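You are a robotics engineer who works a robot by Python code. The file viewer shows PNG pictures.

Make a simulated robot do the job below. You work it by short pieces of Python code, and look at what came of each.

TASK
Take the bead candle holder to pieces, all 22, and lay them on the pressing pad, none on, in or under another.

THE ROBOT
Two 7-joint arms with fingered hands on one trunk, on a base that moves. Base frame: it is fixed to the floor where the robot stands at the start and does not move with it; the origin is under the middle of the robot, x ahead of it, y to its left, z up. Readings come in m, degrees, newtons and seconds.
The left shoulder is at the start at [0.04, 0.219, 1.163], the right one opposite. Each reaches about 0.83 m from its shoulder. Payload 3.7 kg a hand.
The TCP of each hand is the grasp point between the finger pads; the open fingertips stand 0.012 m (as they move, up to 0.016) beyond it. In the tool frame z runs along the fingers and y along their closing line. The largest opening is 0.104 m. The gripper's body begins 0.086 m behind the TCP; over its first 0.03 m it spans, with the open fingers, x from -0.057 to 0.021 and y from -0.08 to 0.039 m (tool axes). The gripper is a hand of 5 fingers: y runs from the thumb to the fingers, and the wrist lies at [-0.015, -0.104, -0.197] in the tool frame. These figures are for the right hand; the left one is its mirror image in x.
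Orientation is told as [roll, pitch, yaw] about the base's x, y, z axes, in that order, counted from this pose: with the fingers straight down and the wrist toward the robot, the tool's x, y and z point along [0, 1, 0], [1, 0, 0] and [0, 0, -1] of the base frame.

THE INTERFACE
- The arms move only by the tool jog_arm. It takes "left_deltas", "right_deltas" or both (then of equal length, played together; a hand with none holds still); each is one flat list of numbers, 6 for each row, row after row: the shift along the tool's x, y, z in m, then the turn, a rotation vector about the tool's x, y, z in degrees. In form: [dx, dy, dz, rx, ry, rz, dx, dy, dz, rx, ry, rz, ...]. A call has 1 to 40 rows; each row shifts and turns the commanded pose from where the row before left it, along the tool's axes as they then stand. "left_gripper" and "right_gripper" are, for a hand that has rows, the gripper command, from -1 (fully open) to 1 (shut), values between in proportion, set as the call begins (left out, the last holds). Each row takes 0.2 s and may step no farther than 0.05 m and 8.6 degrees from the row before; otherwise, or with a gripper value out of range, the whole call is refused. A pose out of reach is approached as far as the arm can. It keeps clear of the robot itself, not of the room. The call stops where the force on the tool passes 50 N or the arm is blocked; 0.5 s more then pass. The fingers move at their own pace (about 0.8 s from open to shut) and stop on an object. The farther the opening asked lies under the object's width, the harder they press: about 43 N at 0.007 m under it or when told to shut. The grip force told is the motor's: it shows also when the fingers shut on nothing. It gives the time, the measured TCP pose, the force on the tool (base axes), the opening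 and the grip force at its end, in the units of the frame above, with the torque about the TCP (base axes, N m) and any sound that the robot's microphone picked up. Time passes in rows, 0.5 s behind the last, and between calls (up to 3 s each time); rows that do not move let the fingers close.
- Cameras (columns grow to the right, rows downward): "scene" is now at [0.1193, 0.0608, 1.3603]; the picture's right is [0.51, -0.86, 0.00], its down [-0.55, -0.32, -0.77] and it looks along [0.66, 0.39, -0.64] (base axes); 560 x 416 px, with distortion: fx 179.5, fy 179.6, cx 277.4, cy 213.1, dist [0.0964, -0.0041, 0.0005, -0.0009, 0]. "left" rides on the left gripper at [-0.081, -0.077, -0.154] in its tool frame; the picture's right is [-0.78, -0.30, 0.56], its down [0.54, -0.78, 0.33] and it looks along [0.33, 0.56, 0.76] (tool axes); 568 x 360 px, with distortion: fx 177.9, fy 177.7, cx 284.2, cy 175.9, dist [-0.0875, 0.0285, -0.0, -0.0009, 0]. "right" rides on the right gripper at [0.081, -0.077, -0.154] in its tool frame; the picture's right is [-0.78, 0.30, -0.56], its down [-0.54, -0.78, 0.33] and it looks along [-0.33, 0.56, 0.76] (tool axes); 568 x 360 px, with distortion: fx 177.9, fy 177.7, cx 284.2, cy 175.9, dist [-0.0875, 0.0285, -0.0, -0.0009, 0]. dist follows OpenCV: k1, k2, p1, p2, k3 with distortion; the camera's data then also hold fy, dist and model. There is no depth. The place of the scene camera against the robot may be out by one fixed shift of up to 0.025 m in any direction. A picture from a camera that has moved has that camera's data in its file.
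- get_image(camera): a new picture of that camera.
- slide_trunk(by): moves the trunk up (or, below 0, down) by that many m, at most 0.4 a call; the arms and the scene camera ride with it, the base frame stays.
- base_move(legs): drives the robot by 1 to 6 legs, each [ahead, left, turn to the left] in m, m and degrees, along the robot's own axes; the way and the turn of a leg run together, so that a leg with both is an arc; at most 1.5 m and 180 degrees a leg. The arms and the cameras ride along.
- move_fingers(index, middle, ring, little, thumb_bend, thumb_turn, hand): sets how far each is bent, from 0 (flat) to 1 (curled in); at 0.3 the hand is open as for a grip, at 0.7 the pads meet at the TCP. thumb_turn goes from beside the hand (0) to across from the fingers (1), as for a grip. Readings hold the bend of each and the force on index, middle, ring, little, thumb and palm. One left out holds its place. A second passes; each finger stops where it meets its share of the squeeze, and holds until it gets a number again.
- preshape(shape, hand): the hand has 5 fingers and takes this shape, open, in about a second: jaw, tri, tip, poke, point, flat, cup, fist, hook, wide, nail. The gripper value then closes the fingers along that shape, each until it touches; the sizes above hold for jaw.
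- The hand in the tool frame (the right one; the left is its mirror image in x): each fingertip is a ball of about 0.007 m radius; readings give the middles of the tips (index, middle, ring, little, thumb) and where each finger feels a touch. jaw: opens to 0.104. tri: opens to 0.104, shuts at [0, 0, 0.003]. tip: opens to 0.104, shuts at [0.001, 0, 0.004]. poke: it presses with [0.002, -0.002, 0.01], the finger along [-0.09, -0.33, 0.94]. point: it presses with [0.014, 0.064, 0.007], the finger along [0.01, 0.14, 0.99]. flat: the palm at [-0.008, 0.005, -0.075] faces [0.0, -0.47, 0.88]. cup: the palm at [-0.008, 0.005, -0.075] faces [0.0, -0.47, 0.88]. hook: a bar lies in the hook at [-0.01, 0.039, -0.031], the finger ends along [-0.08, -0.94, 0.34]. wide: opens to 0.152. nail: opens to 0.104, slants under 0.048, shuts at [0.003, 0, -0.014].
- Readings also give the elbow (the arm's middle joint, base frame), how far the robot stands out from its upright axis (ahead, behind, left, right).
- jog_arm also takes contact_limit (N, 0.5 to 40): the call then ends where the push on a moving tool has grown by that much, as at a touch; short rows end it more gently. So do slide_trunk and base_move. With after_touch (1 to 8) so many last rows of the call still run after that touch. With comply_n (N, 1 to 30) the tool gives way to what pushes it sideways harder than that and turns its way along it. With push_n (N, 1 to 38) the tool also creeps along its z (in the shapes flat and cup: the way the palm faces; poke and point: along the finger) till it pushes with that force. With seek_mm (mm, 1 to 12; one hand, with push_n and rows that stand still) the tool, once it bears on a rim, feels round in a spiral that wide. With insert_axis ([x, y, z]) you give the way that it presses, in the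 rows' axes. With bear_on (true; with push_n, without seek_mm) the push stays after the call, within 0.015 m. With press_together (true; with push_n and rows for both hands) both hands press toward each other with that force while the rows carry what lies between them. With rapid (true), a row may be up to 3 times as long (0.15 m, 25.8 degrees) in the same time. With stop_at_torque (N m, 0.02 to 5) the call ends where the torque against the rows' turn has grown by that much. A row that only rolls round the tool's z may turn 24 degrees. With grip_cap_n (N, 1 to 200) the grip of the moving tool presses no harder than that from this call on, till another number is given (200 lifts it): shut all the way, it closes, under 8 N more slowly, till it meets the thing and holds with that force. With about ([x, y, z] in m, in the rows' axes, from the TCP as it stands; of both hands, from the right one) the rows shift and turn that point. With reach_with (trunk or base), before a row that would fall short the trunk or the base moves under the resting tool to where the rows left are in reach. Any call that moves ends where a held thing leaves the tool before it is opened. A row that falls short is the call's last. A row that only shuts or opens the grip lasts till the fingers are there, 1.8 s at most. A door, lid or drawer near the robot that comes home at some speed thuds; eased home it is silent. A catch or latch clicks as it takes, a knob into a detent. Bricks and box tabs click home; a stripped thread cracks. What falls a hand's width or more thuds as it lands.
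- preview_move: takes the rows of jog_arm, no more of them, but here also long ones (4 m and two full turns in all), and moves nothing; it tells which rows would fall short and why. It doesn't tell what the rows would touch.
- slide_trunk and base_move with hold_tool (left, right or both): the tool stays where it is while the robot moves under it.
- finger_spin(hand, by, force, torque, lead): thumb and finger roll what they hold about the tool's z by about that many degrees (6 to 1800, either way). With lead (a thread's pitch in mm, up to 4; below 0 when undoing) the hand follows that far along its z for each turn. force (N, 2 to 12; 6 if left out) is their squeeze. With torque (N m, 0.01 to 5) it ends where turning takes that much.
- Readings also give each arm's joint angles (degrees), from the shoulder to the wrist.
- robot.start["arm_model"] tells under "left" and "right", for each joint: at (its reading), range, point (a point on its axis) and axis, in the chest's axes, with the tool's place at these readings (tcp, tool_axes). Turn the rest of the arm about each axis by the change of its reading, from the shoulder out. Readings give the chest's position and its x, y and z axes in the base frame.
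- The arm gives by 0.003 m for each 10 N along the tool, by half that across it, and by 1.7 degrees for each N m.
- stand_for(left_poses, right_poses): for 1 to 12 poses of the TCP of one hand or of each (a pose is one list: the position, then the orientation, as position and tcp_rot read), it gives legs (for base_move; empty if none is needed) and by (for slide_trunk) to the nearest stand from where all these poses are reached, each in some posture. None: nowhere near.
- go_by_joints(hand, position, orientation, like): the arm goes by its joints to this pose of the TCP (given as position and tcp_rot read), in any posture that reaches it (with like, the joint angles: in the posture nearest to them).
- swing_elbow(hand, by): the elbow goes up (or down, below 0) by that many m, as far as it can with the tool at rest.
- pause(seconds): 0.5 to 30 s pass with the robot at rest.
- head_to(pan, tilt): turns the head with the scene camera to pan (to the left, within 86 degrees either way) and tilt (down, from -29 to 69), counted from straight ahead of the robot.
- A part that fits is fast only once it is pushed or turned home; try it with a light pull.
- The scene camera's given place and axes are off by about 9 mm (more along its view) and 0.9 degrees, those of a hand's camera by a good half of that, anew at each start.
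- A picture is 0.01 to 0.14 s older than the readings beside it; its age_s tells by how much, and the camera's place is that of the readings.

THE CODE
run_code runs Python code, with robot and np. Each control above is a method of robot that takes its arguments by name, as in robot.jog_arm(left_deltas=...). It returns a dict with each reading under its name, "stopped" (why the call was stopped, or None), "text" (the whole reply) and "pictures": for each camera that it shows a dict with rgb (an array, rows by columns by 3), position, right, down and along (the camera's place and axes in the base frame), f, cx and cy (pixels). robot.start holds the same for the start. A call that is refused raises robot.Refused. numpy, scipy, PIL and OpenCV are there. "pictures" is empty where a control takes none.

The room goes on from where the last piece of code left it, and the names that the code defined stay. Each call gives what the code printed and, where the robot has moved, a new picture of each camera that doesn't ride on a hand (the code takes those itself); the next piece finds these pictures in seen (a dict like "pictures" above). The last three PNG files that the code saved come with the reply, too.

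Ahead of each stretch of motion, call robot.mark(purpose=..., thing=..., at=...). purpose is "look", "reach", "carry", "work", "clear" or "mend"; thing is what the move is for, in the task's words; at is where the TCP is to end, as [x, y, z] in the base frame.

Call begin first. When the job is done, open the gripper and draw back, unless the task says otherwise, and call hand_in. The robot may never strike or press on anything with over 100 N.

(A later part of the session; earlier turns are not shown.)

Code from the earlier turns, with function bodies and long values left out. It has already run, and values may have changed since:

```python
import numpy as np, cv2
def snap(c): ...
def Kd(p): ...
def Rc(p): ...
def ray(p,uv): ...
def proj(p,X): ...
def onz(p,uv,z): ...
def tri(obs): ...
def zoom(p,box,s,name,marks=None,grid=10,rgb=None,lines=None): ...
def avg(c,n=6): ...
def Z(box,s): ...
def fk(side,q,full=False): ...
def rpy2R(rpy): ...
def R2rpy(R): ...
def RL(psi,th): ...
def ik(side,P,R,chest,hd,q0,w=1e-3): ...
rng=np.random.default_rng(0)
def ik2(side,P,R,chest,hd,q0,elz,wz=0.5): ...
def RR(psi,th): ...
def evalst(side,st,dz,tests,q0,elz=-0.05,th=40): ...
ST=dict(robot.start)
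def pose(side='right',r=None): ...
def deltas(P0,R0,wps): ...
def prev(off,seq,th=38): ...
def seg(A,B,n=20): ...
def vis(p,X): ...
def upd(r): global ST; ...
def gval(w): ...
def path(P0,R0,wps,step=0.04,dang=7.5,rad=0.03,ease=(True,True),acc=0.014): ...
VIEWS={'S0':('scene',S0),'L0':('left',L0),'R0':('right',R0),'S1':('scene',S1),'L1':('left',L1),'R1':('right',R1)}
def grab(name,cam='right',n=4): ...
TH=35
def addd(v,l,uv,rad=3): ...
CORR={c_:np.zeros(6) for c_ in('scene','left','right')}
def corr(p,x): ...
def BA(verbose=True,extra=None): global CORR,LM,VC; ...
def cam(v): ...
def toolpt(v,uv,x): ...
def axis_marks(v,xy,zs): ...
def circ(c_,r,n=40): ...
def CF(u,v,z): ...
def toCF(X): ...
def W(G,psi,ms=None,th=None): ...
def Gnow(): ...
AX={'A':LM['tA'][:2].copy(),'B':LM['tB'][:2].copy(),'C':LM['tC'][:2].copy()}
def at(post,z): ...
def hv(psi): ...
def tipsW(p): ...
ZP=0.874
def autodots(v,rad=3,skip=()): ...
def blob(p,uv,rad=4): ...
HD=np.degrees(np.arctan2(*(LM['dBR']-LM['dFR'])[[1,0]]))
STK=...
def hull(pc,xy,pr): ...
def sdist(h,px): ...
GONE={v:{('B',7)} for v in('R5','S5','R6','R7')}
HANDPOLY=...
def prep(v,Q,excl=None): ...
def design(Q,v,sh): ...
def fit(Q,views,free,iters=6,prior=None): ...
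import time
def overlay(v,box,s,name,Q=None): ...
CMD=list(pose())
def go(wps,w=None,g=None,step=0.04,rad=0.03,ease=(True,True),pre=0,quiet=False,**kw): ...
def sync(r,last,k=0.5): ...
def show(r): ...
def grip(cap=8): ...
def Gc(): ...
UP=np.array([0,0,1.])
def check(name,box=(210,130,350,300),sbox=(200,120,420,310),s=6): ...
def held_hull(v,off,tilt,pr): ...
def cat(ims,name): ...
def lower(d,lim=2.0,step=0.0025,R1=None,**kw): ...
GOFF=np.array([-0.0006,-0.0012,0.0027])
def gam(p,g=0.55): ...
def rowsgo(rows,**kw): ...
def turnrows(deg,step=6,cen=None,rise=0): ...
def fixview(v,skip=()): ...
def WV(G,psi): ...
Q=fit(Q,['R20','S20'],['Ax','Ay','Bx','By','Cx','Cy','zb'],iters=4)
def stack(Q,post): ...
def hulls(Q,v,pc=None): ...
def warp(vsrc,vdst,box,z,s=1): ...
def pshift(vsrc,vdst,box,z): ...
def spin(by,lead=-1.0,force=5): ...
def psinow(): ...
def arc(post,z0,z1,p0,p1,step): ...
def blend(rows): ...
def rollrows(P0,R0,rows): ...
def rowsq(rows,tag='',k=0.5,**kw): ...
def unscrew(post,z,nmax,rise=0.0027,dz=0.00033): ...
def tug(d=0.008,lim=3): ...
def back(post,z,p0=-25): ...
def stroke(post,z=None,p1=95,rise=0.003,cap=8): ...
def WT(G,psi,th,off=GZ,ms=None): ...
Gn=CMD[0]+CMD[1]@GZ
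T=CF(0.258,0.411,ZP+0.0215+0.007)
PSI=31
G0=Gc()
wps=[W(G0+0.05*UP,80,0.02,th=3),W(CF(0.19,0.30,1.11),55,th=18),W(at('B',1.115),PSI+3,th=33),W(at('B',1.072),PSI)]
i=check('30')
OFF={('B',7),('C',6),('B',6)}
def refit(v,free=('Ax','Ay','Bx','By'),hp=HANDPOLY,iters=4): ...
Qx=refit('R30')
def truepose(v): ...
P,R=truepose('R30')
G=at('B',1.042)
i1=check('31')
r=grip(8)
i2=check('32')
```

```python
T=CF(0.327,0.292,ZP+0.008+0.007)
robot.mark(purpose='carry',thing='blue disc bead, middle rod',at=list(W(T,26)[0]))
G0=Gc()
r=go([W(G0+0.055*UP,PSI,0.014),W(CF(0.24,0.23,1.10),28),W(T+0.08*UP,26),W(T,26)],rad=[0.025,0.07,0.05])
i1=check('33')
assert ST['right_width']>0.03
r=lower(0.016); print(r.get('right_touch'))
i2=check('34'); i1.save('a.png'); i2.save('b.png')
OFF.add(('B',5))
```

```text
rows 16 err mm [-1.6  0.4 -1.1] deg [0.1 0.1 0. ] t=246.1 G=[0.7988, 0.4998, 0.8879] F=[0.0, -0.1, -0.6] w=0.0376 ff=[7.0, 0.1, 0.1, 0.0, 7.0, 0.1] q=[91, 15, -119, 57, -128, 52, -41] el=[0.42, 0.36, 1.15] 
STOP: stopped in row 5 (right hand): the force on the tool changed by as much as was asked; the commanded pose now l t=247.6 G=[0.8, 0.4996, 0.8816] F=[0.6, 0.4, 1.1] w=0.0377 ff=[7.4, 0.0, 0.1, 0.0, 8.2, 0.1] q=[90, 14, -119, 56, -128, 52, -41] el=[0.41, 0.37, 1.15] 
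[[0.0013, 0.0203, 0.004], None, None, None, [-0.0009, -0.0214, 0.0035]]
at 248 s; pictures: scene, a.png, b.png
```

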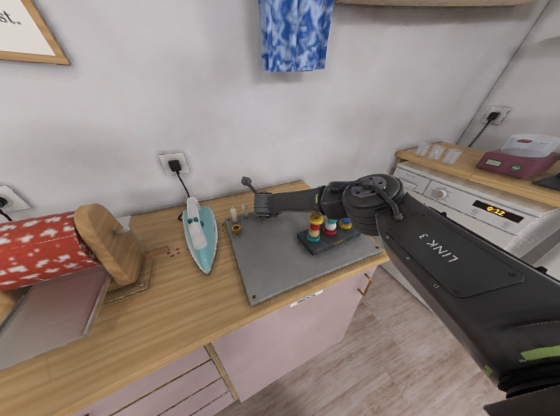

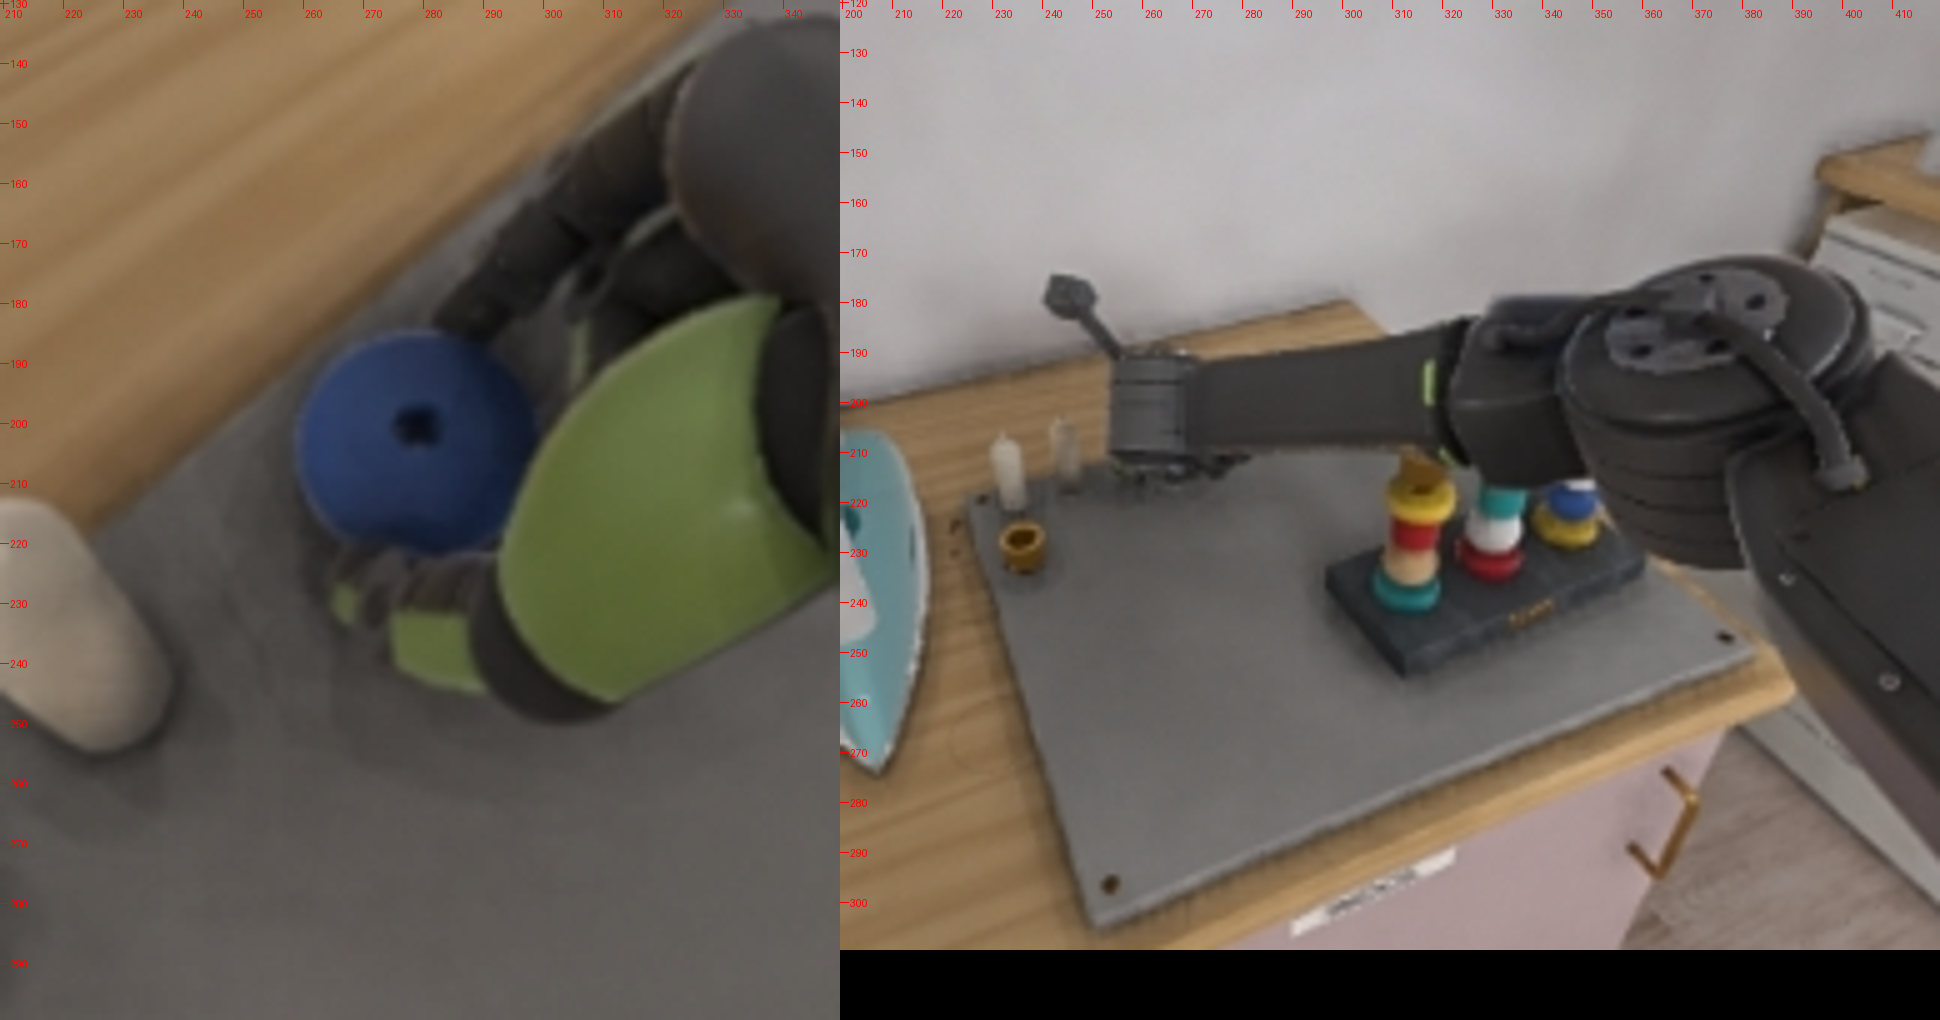

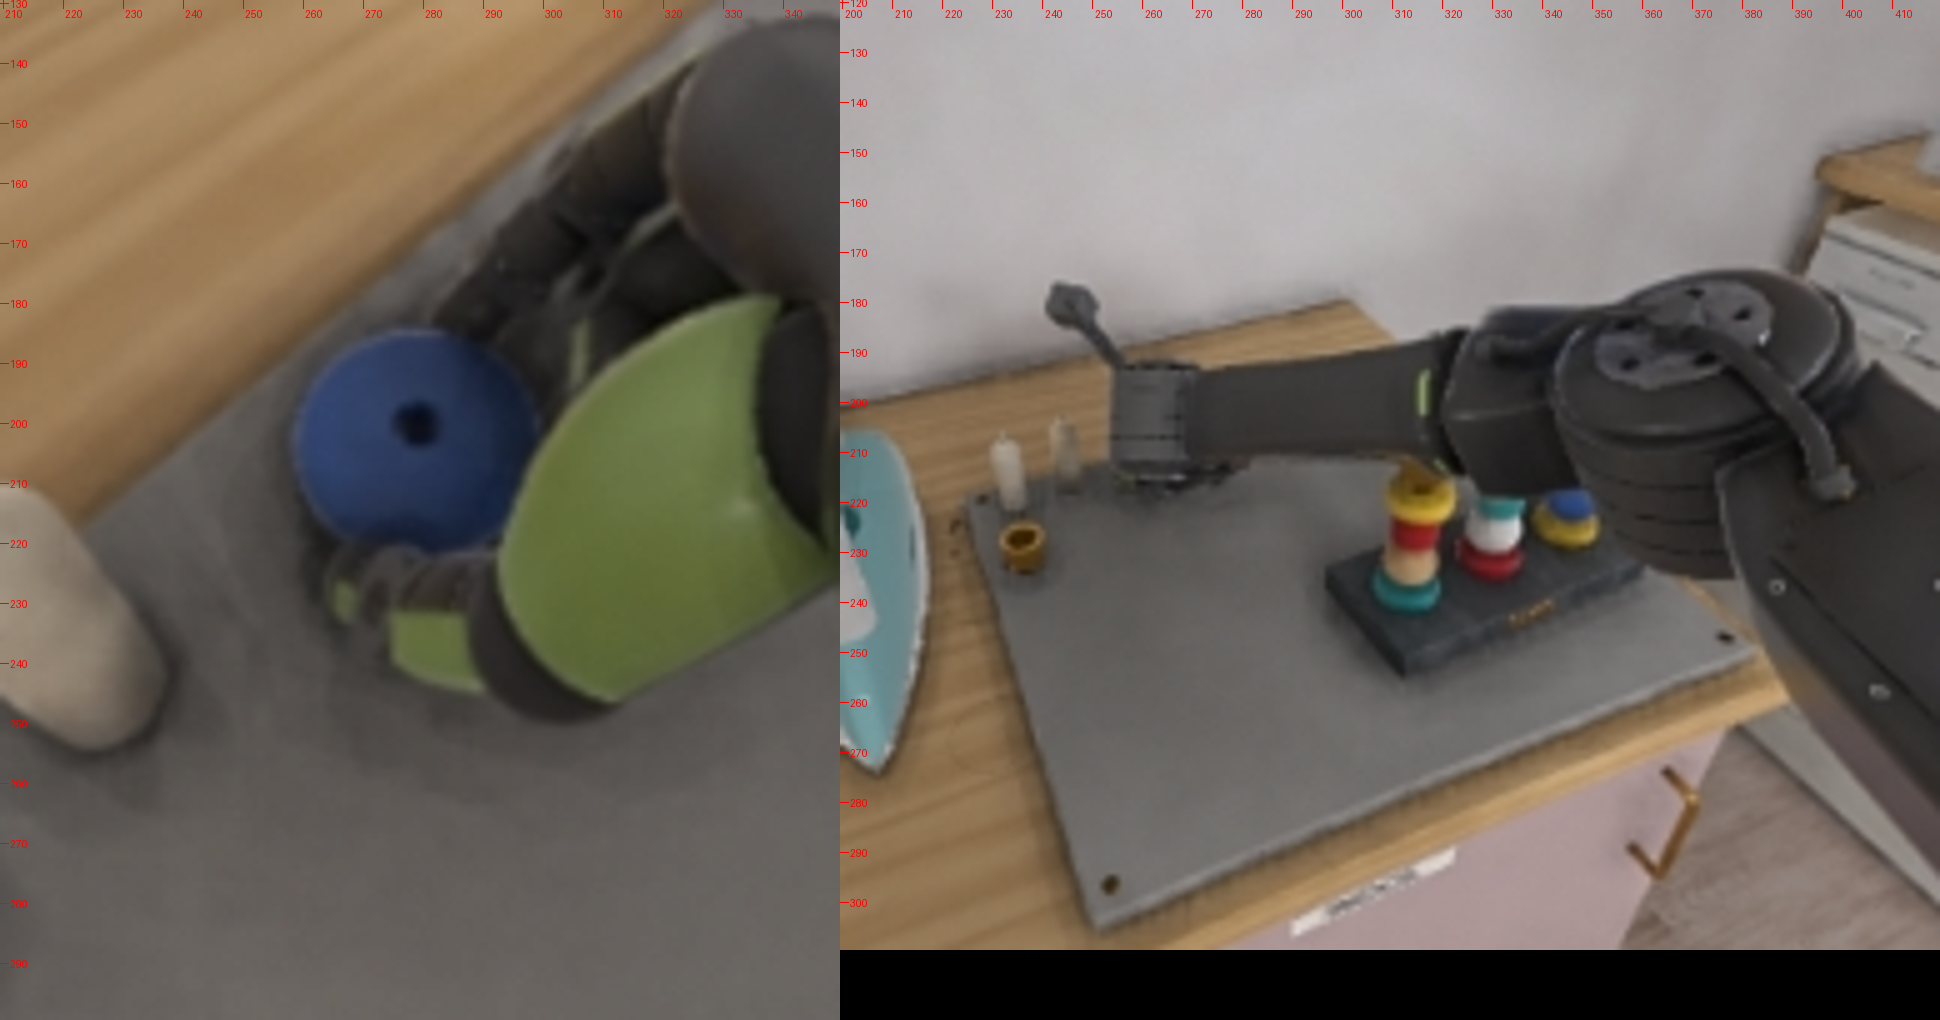

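```python
def handsph(w):
    a_=w/2; S=[]
    def chain(name,pts,n=3):
        for (p0,r0),(p1,r1) in zip(pts[:-1],pts[1:]):
            for t in np.linspace(0,1,n+1): S.append((name,np.array(p0)*(1-t)+np.array(p1)*t,r0*(1-t)+r1*t))
    chain('index',[((0,a_+.008,.004),.007),((.002,a_*.85+.017,-.014),.008),((.004,a_*.55+.027,-.034),.009),((.009,.026,-.075),.013)])
    chain('thumb',[((0,-a_-.008,.003),.008),((0,-a_*.8-.018,-.016),.009),((.002,-a_*.3-.036,-.05),.012),((.003,-.038,-.085),.021)])
    chain('middle',[((-.009,-.004,-.048),.007),((-.009,.002,-.031),.008),((-.010,.028,-.032),.009),((-.010,.026,-.078),.013)])
    chain('ring',[((-.025,-.007,-.055),.007),((-.026,-.002,-.038),.008),((-.027,.026,-.037),.009),((-.028,.024,-.082),.013)])
    chain('little',[((-.037,-.008,-.061),.007),((-.040,-.004,-.047),.008),((-.044,.022,-.047),.009),((-.046,.016,-.09),.012)])
    chain('palm',[((-.036,.005,-.098),.022),((-.025,-.04,-.13),.03)]); chain('palm',[((.002,.005,-.095),.022),((-.005,-.04,-.125),.03)])
    chain('wrist',[((-.015,-.05,-.13),.036),((-.015,-.075,-.16),.04),((-.015,-.104,-.197),.055)])
    chain('cam',[((.02,-.08,-.165),.012),((.07,-.082,-.165),.012)]); S.append(('cam',np.array([.086,-.085,-.165]),.028))
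    return [s[0] for s in S],np.array([s[1] for s in S]),np.array([s[2] for s in S])
def drawhand(v,w,box,s):
    p=VIEWS[v][1]; P,R=p['tcp']; n,C,rr=handsph(w); pc=cam(v); L=[]
    for c_,r_ in zip(C@R.T+P,rr):
        d=c_-pc['position']; d/=np.linalg.norm(d); e1=np.cross(d,[0,0,1]); e1/=np.linalg.norm(e1); e2=np.cross(d,e1); t=np.linspace(0,2*np.pi,20)
        L.append(proj(pc,c_+r_*(np.cos(t)[:,None]*e1+np.sin(t)[:,None]*e2)))
    m=np.zeros(((box[3]-box[1])*s,(box[2]-box[0])*s),np.uint8)
    for l in L: cv2.fillConvexPoly(m,((l-box[:2]+0.5)*s).round().astype(np.int32),1)
    cs,_=cv2.findContours(m,cv2.RETR_LIST,cv2.CHAIN_APPROX_NONE)
    return zoom(p,box,s,None,rgb=gam(p,0.75),lines=[c_[:,0]/s+np.array(box[:2])-0.5 for c_ in cs if len(c_)>2])
for v in('S23','S12','S28','S8'): fixview(v,skip=('dBR',))
cat([drawhand('S23',0.0405,(295,110,375,200),9),drawhand('S28',0.023,(315,105,405,195),9)],'a.png')
cat([drawhand('S12',0.05,(325,90,425,200),8),drawhand('S8',0.047,(350,80,460,190),8)],'b.png')
```

```text
at 248 s; pictures: a.png, b.png
```

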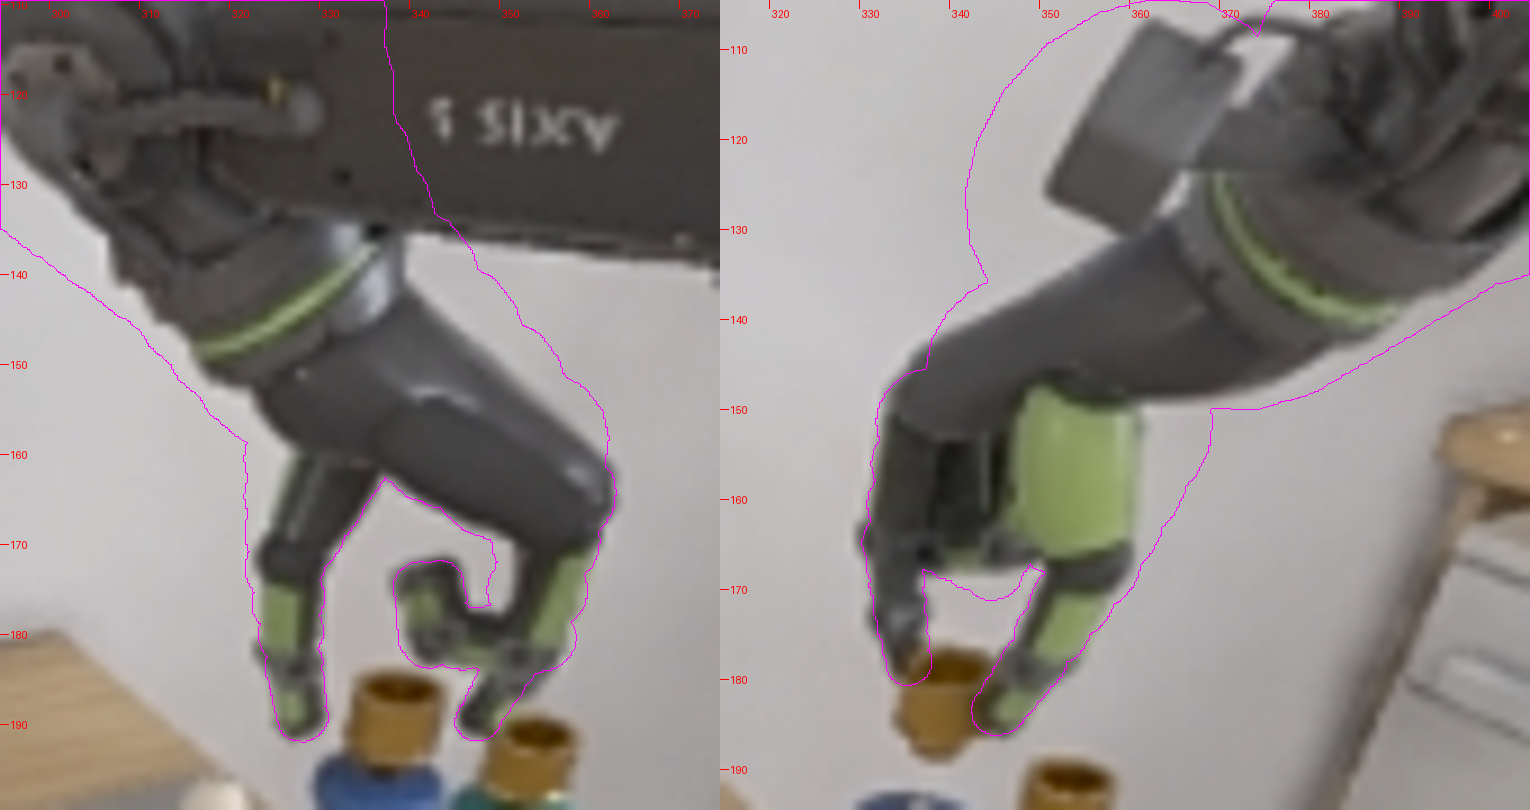

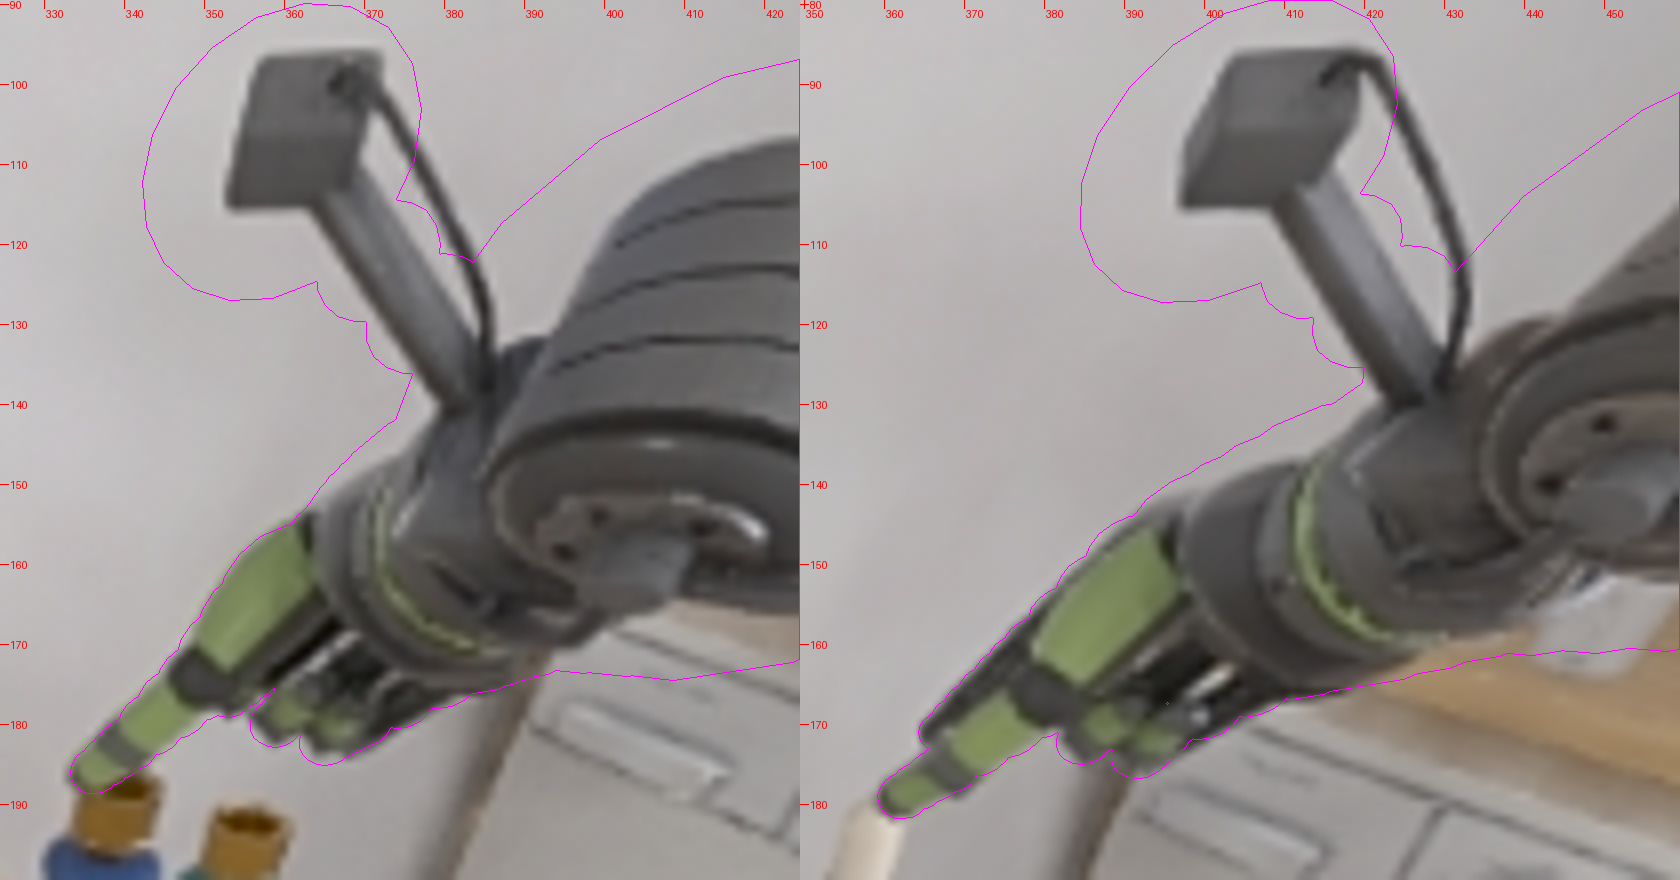

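```python
AX['A']=np.array([0.5855,0.3715]); AX['C']=np.array([0.6073,0.2328])
for k in 'ABC': Q[k+'x'],Q[k+'y']=AX[k]
RODTOP={'A':0.995,'B':1.055,'C':1.021}
DIM={'disc':(.0225,.013),'ball':(.0182,.034),'barrel':(.0148,.030),'saucer':(.020,.026),'cup':(.0156,.031),'candle':(.0106,.068)}
PLACED=[('candle',CF(0.334,0.409,0)[:2]),('candle',CF(0.337,0.358,0)[:2]),('cup',CF(0.258,0.413,0)[:2]),('disc',CF(0.327,0.292,0)[:2])]
def prof(t,z0):
    R_,H=DIM[t]
    if t=='ball': a_=np.linspace(-1.2,1.2,7); return np.c_[R_*np.cos(a_),z0+H/2+R_*np.sin(a_)]
    if t=='saucer': return np.array([[.010,z0],[R_,z0+H/2-.002],[R_,z0+H/2+.002],[.010,z0+H]])
    if t=='disc': return np.array([[R_-.005,z0],[R_,z0+.004],[R_,z0+H-.004],[R_-.005,z0+H]])
    return np.array([[R_,z0],[R_,z0+H]])
def world(off=None,placed=None):
    off=OFF if off is None else off; ob=[]
    for k in 'ABC':
        ob.append(('rod'+k,AX[k],np.array([[.0035,0.9],[.0035,RODTOP[k]]])))
        for i,(t,pr,z0,z1) in enumerate(stack(Q,k)):
            if (k,i) in off: continue
            if t=='candle': pr=np.r_[pr,[[0.001,z1+0.013]]]
            ob.append((f'{k}{i}{t}',AX[k],pr))
    for j,(t,xy) in enumerate(PLACED if placed is None else placed): ob.append((f'p{j}{t}',xy,prof(t,ZP)))
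    return ob
def dprof(C,xy,pr):
    rho=np.hypot(C[:,0]-xy[0],C[:,1]-xy[1]); X=np.c_[rho,C[:,2]]
    poly=np.r_[[[0,pr[0,1]]],pr,[[0,pr[-1,1]]]]; d=np.full(len(C),9.)
    for A_,B_ in zip(poly[:-1],poly[1:]):
        e=B_-A_; t=np.clip((X-A_)@e/max(e@e,1e-12),0,1); d=np.minimum(d,np.linalg.norm(X-A_-t[:,None]*e,axis=1))
    ins=(C[:,2]>pr[0,1])&(C[:,2]<pr[-1,1])&(rho<np.interp(C[:,2],pr[:,1],pr[:,0]))
    return np.where(ins,-d,d)
def dbox(C,c_,ang,half):
    c0,s0=np.cos(ang),np.sin(ang); d=C-c_; L=np.c_[d[:,0]*c0+d[:,1]*s0,-d[:,0]*s0+d[:,1]*c0,d[:,2]]; q=np.abs(L)-half
    return np.linalg.norm(np.maximum(q,0),axis=1)+np.minimum(q.max(1),0)
SH=np.array([0.099,0.427,1.16])
def elbow(Wr,ez=1.14):
    d=Wr-SH; L=min(np.linalg.norm(d),0.606); n=d/np.linalg.norm(d); a_=(0.317**2-0.293**2+L*L)/(2*L); rr=np.sqrt(max(0.317**2-a_*a_,1e-6))
    e1=np.cross(n,[0,0,1.]); e1/=np.linalg.norm(e1); e2=np.cross(e1,n); c_=SH+a_*n; s=np.clip((ez-c_[2])/(rr*e2[2]),-0.9,0.9)
    return c_+rr*(s*e2+np.sqrt(1-s*s)*e1)
def clear(rows,w,ignore=(),held=None,off=None,placed=None,top=4,thr=0.015):
    n,C0,r0=handsph(w); ob=world(off,placed); res={}
    Cs=[];Rs=[];Ns=[]
    for P,R in rows:
        Wr=P+R@np.array([-.015,-.104,-.197]); E=elbow(Wr)
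        Cs+=[C0@R.T+P,np.linspace(Wr,E,12)]; Rs+=[r0,np.r_[np.full(8,.045),np.full(4,.065)]]; Ns+=n+['arm']*12
        if held: Cs.append((P+R@GOFF+UP*held[1])[None]); Rs.append([held[0]]); Ns.append('held')
    C=np.concatenate(Cs); rr=np.concatenate(Rs)
    D={nm:dprof(C,xy,pr)-rr for nm,xy,pr in ob if nm not in ignore}
    ang=np.arctan2(AX['C'][0]-AX['A'][0],AX['A'][1]-AX['C'][1])
    if 'base' not in ignore: D['base']=dbox(C,np.r_[AX['B'],0.887],ang,np.array([.047,.107,.014]))-rr
    D['iron']=np.minimum(dbox(C,CF(0.28,0.535,0.93),np.radians(HD),np.array([.16,.02,.077])),dbox(C,CF(0.28,0.535,0.885),np.radians(HD),np.array([.17,.062,.035])))-rr
    if 'pad' not in ignore: D['pad']=C[:,2]-ZP-rr
    out=sorted([(float(d.min()),nm,Ns[int(d.argmin())]) for nm,d in D.items()])
    return [(round(d*1000),nm,h) for d,nm,h in out[:top] if d<thr]
def zc(post,i):
    t,pr,z0,z1=stack(Q,post)[i]; return (z0+z1)/2
OPEN={'disc':.057,'ball':.050,'barrel':.044,'saucer':.053,'cup':.042,'candle':.040}
Q['zb']=0.9005; Q['discH']=0.0122; Q['barrelH']=0.0294
print({k:[round(zc(k,i),4) for i in range(len(STK[k]))] for k in 'ABC'})
off=set(OFF)
order=[('A',5),('C',5),('C',4),('C',3),('C',2),('C',1),('C',0),('B',4),('B',3),('B',2),('B',1),('B',0),('A',4),('A',3),('A',2),('A',1),('A',0)]
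for k,i in order:
    t=STK[k][i]; z=zc(k,i)+(0.002 if i==0 else 0)
    if t=='cup':
        rows=[WV(at(k,z+0.003),p_) for p_ in range(-25,96,5)]; print(k,i,t,clear(rows,OPEN[t],ignore=(f'{k}{i}{t}',),off=off))
    else:
        for ps in ((31,) if k!='C' else (31,45)):
            rows=[W(at(k,zz),ps) for zz in np.arange(z,1.11,0.005)]; print(k,i,t,ps,clear(rows,OPEN[t],off=off))
    off.add((k,i))
```

```text
{'A': [0.9066, np.float64(0.9298), np.float64(0.9616), np.float64(0.9824), np.float64(1.0074), np.float64(1.0397)], 'B': [0.9066, np.float64(0.9298), np.float64(0.9616), np.float64(0.9891), np.float64(1.0189), np.float64(1.0421), np.float64(1.0672), np.float64(1.0995)], 'C': [0.9066, np.float64(0.9298), np.float64(0.9616), np.float64(0.9891), np.float64(1.0079), np.float64(1.033), np.float64(1.0653)]}
A 5 candle 31 [(8, 'A5candle', 'middle')]
C 5 cup []
C 4 disc 31 [(5, 'C4disc', 'thumb'), (15, 'C3saucer', 'thumb')]
C 4 disc 45 [(5, 'C4disc', 'thumb'), (15, 'C3saucer', 'thumb')]
C 3 saucer 31 [(5, 'C3saucer', 'thumb'), (15, 'rodC', 'middle')]
C 3 saucer 45 [(5, 'C3saucer', 'thumb'), (15, 'rodC', 'middle')]
C 2 barrel 31 [(6, 'C2barrel', 'thumb'), (15, 'rodC', 'middle')]
C 2 barrel 45 [(6, 'C2barrel', 'thumb'), (15, 'rodC', 'middle')]
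C 1 ball 31 [(6, 'C1ball', 'thumb'), (14, 'C0disc', 'thumb'), (15, 'rodC', 'middle')]
C 1 ball 45 [(6, 'C1ball', 'thumb'), (14, 'C0disc', 'thumb'), (15, 'rodC', 'middle')]
C 0 disc 31 [(0, 'base', 'thumb'), (5, 'C0disc', 'thumb'), (11, 'B0disc', 'thumb'), (14, 'B3saucer', 'thumb')]
C 0 disc 45 [(0, 'base', 'thumb'), (5, 'C0disc', 'thumb'), (15, 'rodC', 'middle')]
B 4 ball 31 [(6, 'B4ball', 'thumb'), (15, 'rodB', 'middle')]
B 3 saucer 31 [(5, 'B3saucer', 'thumb'), (12, 'rodC', 'index'), (14, 'A3disc', 'thumb'), (15, 'rodB', 'middle')]
B 2 barrel 31 [(6, 'B2barrel', 'thumb'), (14, 'rodC', 'index'), (15, 'rodB', 'middle')]
B 1 ball 31 [(6, 'B1ball', 'thumb'), (13, 'rodC', 'index'), (14, 'A3disc', 'thumb'), (14, 'B0disc', 'thumb')]
B 0 disc 31 [(0, 'base', 'thumb'), (5, 'B0disc', 'thumb'), (11, 'rodC', 'index'), (12, 'A3disc', 'thumb')]
A 4 cup [(10, 'rodB', 'little')]
A 3 disc 31 [(5, 'A3disc', 'thumb'), (12, 'rodB', 'index'), (14, 'A2barrel', 'thumb')]
A 2 barrel 31 [(6, 'A2barrel', 'thumb'), (14, 'rodB', 'index'), (15, 'rodA', 'middle')]
A 1 ball 31 [(6, 'A1ball', 'thumb'), (13, 'rodB', 'index'), (14, 'A0disc', 'thumb'), (15, 'rodA', 'middle')]
A 0 disc 31 [(0, 'base', 'thumb'), (5, 'A0disc', 'thumb'), (12, 'rodB', 'index'), (15, 'rodA', 'middle')]
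at 248 s; pictures: none, as the robot has not moved
```

```python
SPOT={('A',5):(0.334,0.228),('C',5):(0.197,0.412),('C',4):(0.268,0.352),('C',3):(0.266,0.288),('C',2):(0.270,0.228),('C',1):(0.205,0.352),('C',0):(0.138,0.409),
('B',4):(0.205,0.290),('B',3):(0.077,0.411),('B',2):(0.020,0.412),('B',1):(0.143,0.347),('B',0):(0.143,0.283),('A',4):(0.082,0.348),('A',3):(0.023,0.287),('A',2):(0.022,0.350),('A',1):(0.085,0.285),('A',0):(0.020,0.222)}
GH={'disc':.0078,'ball':.017,'barrel':.015,'saucer':.013,'cup':.0215,'candle':.039}
REL={'disc':.054,'ball':.047,'barrel':.042,'saucer':.050,'cup':.042,'candle':.038}
off=set(OFF); pl=list(PLACED); PPSI={}
for k,i in order:
    t=STK[k][i]; off.add((k,i)); T=CF(*SPOT[(k,i)],ZP+GH[t]); best=[]
    for ps in ((50,60,70,80,90) if t=='cup' else (0,8,16,24,32,40)):
        rows=[(WV(T+UP*d,ps) if t=='cup' else W(T+UP*d,ps)) for d in (0,0.02,0.05,0.1)]
        c_=clear(rows,REL[t],ignore=('pad',),off=off,placed=pl,thr=1,top=1)[0]; best.append((ps,)+c_)
    print(k,i,t,best); pl.append((t,T[:2]))
im=zoom(VIEWS['S30'][1],(215,180,390,310),7,None,lines=[np.r_[h,h[:1]] for h in [hull(cam('S30'),xy,prof(t,ZP)) for t,xy in pl]]); im.save('a.png')
```

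```text
A 5 candle [(0, 26, 'p3disc', 'thumb'), (8, 26, 'p3disc', 'thumb'), (16, 26, 'p3disc', 'thumb'), (24, 27, 'p3disc', 'thumb'), (32, 26, 'A4cup', 'arm'), (40, 19, 'A4cup', 'arm')]
C 5 cup [(50, 17, 'p2cup', 'index'), (60, 12, 'p2cup', 'index'), (70, 8, 'p2cup', 'index'), (80, 6, 'p2cup', 'index'), (90, 5, 'p2cup', 'index')]
C 4 disc [(0, -3, 'p2cup', 'thumb'), (8, 0, 'p2cup', 'thumb'), (16, 4, 'p2cup', 'thumb'), (24, 6, 'p2cup', 'thumb'), (32, 9, 'p2cup', 'thumb'), (40, 13, 'p2cup', 'thumb')]
C 3 saucer [(0, 3, 'p6disc', 'thumb'), (8, 3, 'p6disc', 'thumb'), (16, 5, 'p6disc', 'thumb'), (24, 8, 'p6disc', 'thumb'), (32, 11, 'p6disc', 'thumb'), (40, 15, 'p6disc', 'thumb')]
C 2 barrel [(0, 3, 'p7saucer', 'thumb'), (8, 4, 'p7saucer', 'thumb'), (16, 5, 'p7saucer', 'thumb'), (24, 7, 'p7saucer', 'thumb'), (32, -2, 'A4cup', 'wrist'), (40, -20, 'A4cup', 'wrist')]
C 1 ball [(0, 0, 'p5cup', 'thumb'), (8, 3, 'p5cup', 'thumb'), (16, 6, 'p5cup', 'thumb'), (24, 9, 'p5cup', 'thumb'), (32, 11, 'p5cup', 'thumb'), (40, 14, 'p5cup', 'thumb')]
C 0 disc [(0, 10, 'iron', 'thumb'), (8, 15, 'iron', 'thumb'), (16, 20, 'iron', 'thumb'), (24, 24, 'iron', 'thumb'), (32, 27, 'iron', 'thumb'), (40, 23, 'p5cup', 'index')]
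B 4 ball [(0, 4, 'p9ball', 'thumb'), (8, 6, 'p9ball', 'thumb'), (16, 7, 'p9ball', 'thumb'), (24, 10, 'p9ball', 'thumb'), (32, 11, 'base', 'little'), (40, 14, 'A3disc', 'palm')]
B 3 saucer [(0, 36, 'iron', 'thumb'), (8, 34, 'p10disc', 'index'), (16, 30, 'p10disc', 'index'), (24, 25, 'p10disc', 'index'), (32, 20, 'p10disc', 'index'), (40, 15, 'p10disc', 'index')]
B 2 barrel [(0, 35, 'p12saucer', 'thumb'), (8, 32, 'p12saucer', 'index'), (16, 28, 'p12saucer', 'index'), (24, 24, 'p12saucer', 'index'), (32, 20, 'p12saucer', 'index'), (40, 15, 'p12saucer', 'index')]
B 1 ball [(0, 5, 'p10disc', 'thumb'), (8, 4, 'p10disc', 'thumb'), (16, 5, 'p10disc', 'thumb'), (24, 7, 'p10disc', 'thumb'), (32, 9, 'p10disc', 'thumb'), (40, 12, 'p10disc', 'thumb')]
B 0 disc [(0, 1, 'p14ball', 'thumb'), (8, 4, 'p14ball', 'thumb'), (16, 6, 'base', 'index'), (24, 4, 'base', 'little'), (32, -2, 'base', 'little'), (40, -8, 'base', 'little')]
A 4 cup [(50, 17, 'p14ball', 'index'), (60, 13, 'p14ball', 'index'), (70, 9, 'p14ball', 'index'), (80, 7, 'p14ball', 'index'), (90, 6, 'p14ball', 'index')]
A 3 disc [(0, 34, 'base', 'index'), (8, 31, 'base', 'index'), (16, 27, 'base', 'index'), (24, 24, 'base', 'index'), (32, 22, 'base', 'index'), (40, 21, 'base', 'index')]
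A 2 barrel [(0, 5, 'p17disc', 'index'), (8, 5, 'p17disc', 'index'), (16, 7, 'p17disc', 'index'), (24, 9, 'p17disc', 'index'), (32, 11, 'p17disc', 'index'), (40, 11, 'p17disc', 'ring')]
A 1 ball [(0, 4, 'p16cup', 'thumb'), (8, 7, 'p16cup', 'thumb'), (16, 10, 'p16cup', 'thumb'), (24, 13, 'p16cup', 'thumb'), (32, 6, 'base', 'little'), (40, -1, 'base', 'little')]
A 0 disc [(0, 0, 'p17disc', 'thumb'), (8, 2, 'p17disc', 'thumb'), (16, 4, 'p17disc', 'thumb'), (24, 7, 'p17disc', 'thumb'), (32, 6, 'base', 'index'), (40, 2, 'base', 'index')]
at 248 s; pictures: a.png
```

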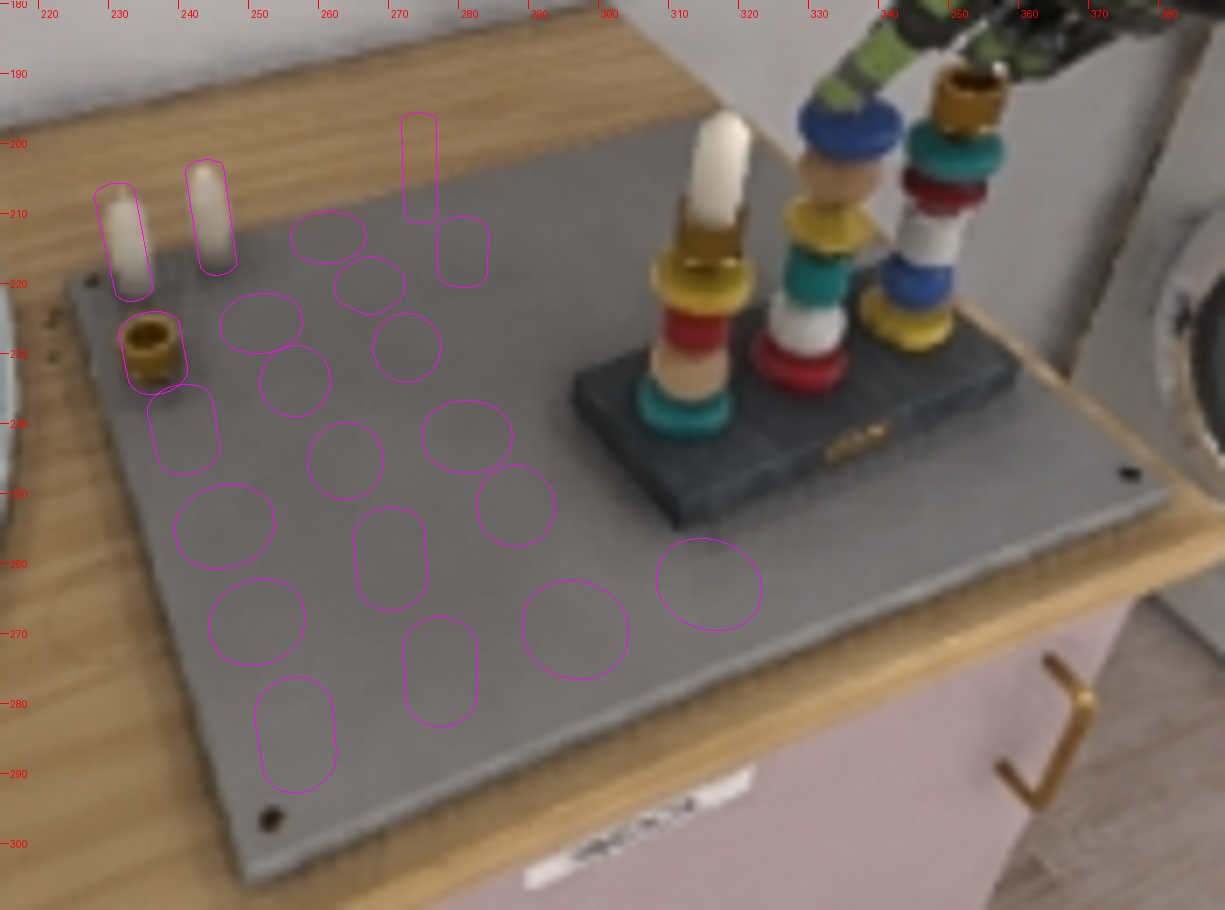

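```python
items=[(k,i,STK[k][i]) for k,i in order]
HS={t:handsph(REL[t]) for t in REL}
ANG=np.arctan2(AX['C'][0]-AX['A'][0],AX['A'][1]-AX['C'][1])
def handpts(t,x):
    T=CF(x[0],x[1],ZP+GH[t]); P,R=(WV(T,x[2]) if t=='cup' else W(T,x[2])); n,C0,r0=HS[t]
    Wr=P+R@np.array([-.015,-.104,-.197]); return np.r_[C0@R.T+P,np.linspace(Wr,elbow(Wr),8)[:6]],np.r_[r0,np.full(6,.045)],T,Wr
def dcyl(C,rr,xy,R_,z1):
    a_=np.hypot(C[:,0]-xy[0],C[:,1]-xy[1])-R_; b_=C[:,2]-z1
    return (np.hypot(np.maximum(a_,0),np.maximum(b_,0))+np.minimum(np.maximum(a_,b_),0)-rr).min()
def score(X,det=False):
    pl=list(PLACED); tot=0; D=[]
    for j,((k,i,t),x) in enumerate(zip(items,X)):
        C,rr,T,Wr=handpts(t,x); ds=[dcyl(C,rr,xy,DIM[tt][0],ZP+DIM[tt][1])-(0.008 if tt=='candle' else 0.002 if tt in('ball','cup') else 0) for tt,xy in pl if np.hypot(*(xy-T[:2]))<0.14]
        ds+=[(dbox(C,np.r_[AX['B'],0.887],ANG,np.array([.047,.107,.014]))-rr).min(),dcyl(C,rr,AX['B'],.018,1.055)-0.01,(dcyl(C,rr,AX['A'],.0225,1.02) if j<12 else dcyl(C,rr,AX['A'],.02,0.995))-0.01,(dbox(C,CF(0.28,0.535,0.885),np.radians(HD),np.array([.17,.062,.035]))-rr).min()-0.005]
        gs=[np.hypot(*(xy-T[:2]))-DIM[tt][0]-DIM[t][0]-0.006 for tt,xy in pl]+[dbox(T[None],np.r_[AX['B'],0.887],ANG,np.array([.047,.107,.1]))[0]-DIM[t][0]-0.003]
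        e=min(x[0]+.015,.365-x[0],.445-x[1])-DIM[t][0]-(0.02 if t=='ball' else 0.008 if t=='candle' else 0.002)
        reach=(0.585-np.linalg.norm(Wr-SH))
        tot+=np.sum(np.exp(-np.array(ds+gs+[e,reach+0.015])/0.004))+2e-5*(x[2]-(70 if t=='cup' else 30))**2+(10 if (t!='cup' and not 5<=x[2]<=42) or (t=='cup' and not 45<=x[2]<=90) else 0)
        D.append((k,i,t,np.round(x,3).tolist(),round(min(ds)*1000),round(min(gs)*1000)+6,round(e*1000))); pl.append((t,T[:2]))
    return D if det else tot
X=np.array([list(SPOT[(k,i)])+[55 if t=='cup' else 28] for k,i,t in items],float); X[-1]=[0.018,0.16,10]; X[0]=[0.334,0.21,24]; X[13]=[0.02,0.26,20]
s0=score(X); t0=time.time(); it=0
while time.time()-t0<50:
    Y=X.copy(); j=rng.integers(len(X)); Y[j]+=rng.normal(size=3)*[0.003,0.003,3]*rng.choice([0.4,1,2]); s1_=score(Y); it+=1
    if s1_<s0: X,s0=Y,s1_
print(it,s0)
for d in score(X,True): print(d)
```

```text
7896 1.1527268859154216
('A', 5, 'candle', [0.322, 0.216, 14.738], 26, 43, 24)
('C', 5, 'cup', [0.202, 0.411, 45.087], 15, 25, 17)
('C', 4, 'disc', [0.269, 0.349, 41.825], 13, 27, 71)
('C', 3, 'saucer', [0.261, 0.277, 30.443], 20, 26, 82)
('C', 2, 'barrel', [0.265, 0.198, 5.189], 15, 34, 83)
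('C', 1, 'ball', [0.205, 0.35, 41.855], 16, 24, 57)
('C', 0, 'disc', [0.143, 0.408, 29.954], 22, 21, 12)
('B', 4, 'ball', [0.198, 0.276, 5.021], 15, 25, 129)
('B', 3, 'saucer', [0.077, 0.407, 27.816], 29, 24, 16)
('B', 2, 'barrel', [0.017, 0.413, 21.649], 25, 25, 15)
('B', 1, 'ball', [0.146, 0.345, 41.778], 14, 23, 62)
('B', 0, 'disc', [0.116, 0.291, 21.947], 15, 20, 107)
('A', 4, 'cup', [0.072, 0.35, 59.993], 16, 22, 69)
('A', 3, 'disc', [0.021, 0.242, 5.67], 20, 18, 11)
('A', 2, 'barrel', [0.016, 0.353, 32.214], 16, 26, 14)
('A', 1, 'ball', [0.051, 0.293, 38.975], 11, 19, 28)
('A', 0, 'disc', [0.021, 0.082, 11.853], 24, 18, 12)
at 248 s; pictures: none, as the robot has not moved
```

```python
PLAN={(k,i):x.copy() for (k,i,t),x in zip(items,X)}
PLAN[('A',5)]=np.array([0.328,0.218,18])
NV=[100]
def nm(): NV[0]+=1; return str(NV[0])
def dense(wps,rad): return path(CMD[0],CMD[1],wps,step=0.008,rad=rad,ease=(False,False))
def okpath(wps,rad,w,**kw):
    c_=clear(dense(wps,rad),w,**kw); print('   clear',c_); return c_
def thnow(): return np.degrees(np.arcsin(np.clip(CMD[1][2,0],-1,1)))
def leave(post,ztop,psi_end,th_end=None,hi=1.10,up=0.05,off=None):
    """waypoints from the place on the pad to above a rod"""
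    G0=Gc(); p0,t0_=psinow(),thnow(); th_end=TH if th_end is None else th_end
    E=at(post,ztop); mid=G0+(E-G0)*0.33; mid[2]=hi-0.01
    last=WV(E,psi_end) if th_end==0 else W(E,psi_end,th=th_end)
    return [W(G0+up*UP,p0,0.02,th=t0_),W(mid,p0+(psi_end-p0)*0.45,th=t0_+(th_end-t0_)*0.45),W(at(post,hi+0.01),p0+(psi_end-p0)*0.92,th=t0_+(th_end-t0_)*0.92),last],[0.02,0.06,0.03]
robot.mark(purpose='reach',thing='left candle',at=list(W(at('A',1.039),PSI)[0]))
wps,rad=leave('A',1.085,PSI,hi=1.11)
c_=okpath(wps,rad,0.054,ignore=('pad','p3disc'))
r=go(wps,w=0.054,pre=1,rad=rad)
v=nm(); i1=check(v); i1.save('a.png')
Qx=refit('R'+v,free=('Ax','Ay')); overlay('R'+v,(235,165,335,265),9,'b.png',Qx)
print((truepose('R'+v)[0]-CMD[0])*1000)
```

```text
clear []
rows 15 err mm [-0.7  1.6  0.2] deg [-0.2  0.1  0. ] t=252.2 G=[0.5848, 0.3731, 1.0852] F=[-0.4, -0.4, -0.7] w=0.0536 ff=[0.0, 0.0, 0.1, 0.1, 0.0, 0.0] q=[128, 63, -117, 121, -120, 73, -53] el=[0.24, 0.16, 1.24] 
0 45.9; 1 40.3; 2 40.1; 3 40.1; 
{'Ax': (np.float64(585.9), np.float64(0.4)), 'Ay': (np.float64(371.1), np.float64(0.3))}
{'R101': [-0.1, -0.03]}
[ 0.81475221  0.65567481 -0.04152156]
at 252 s; pictures: scene, a.png, b.png
```

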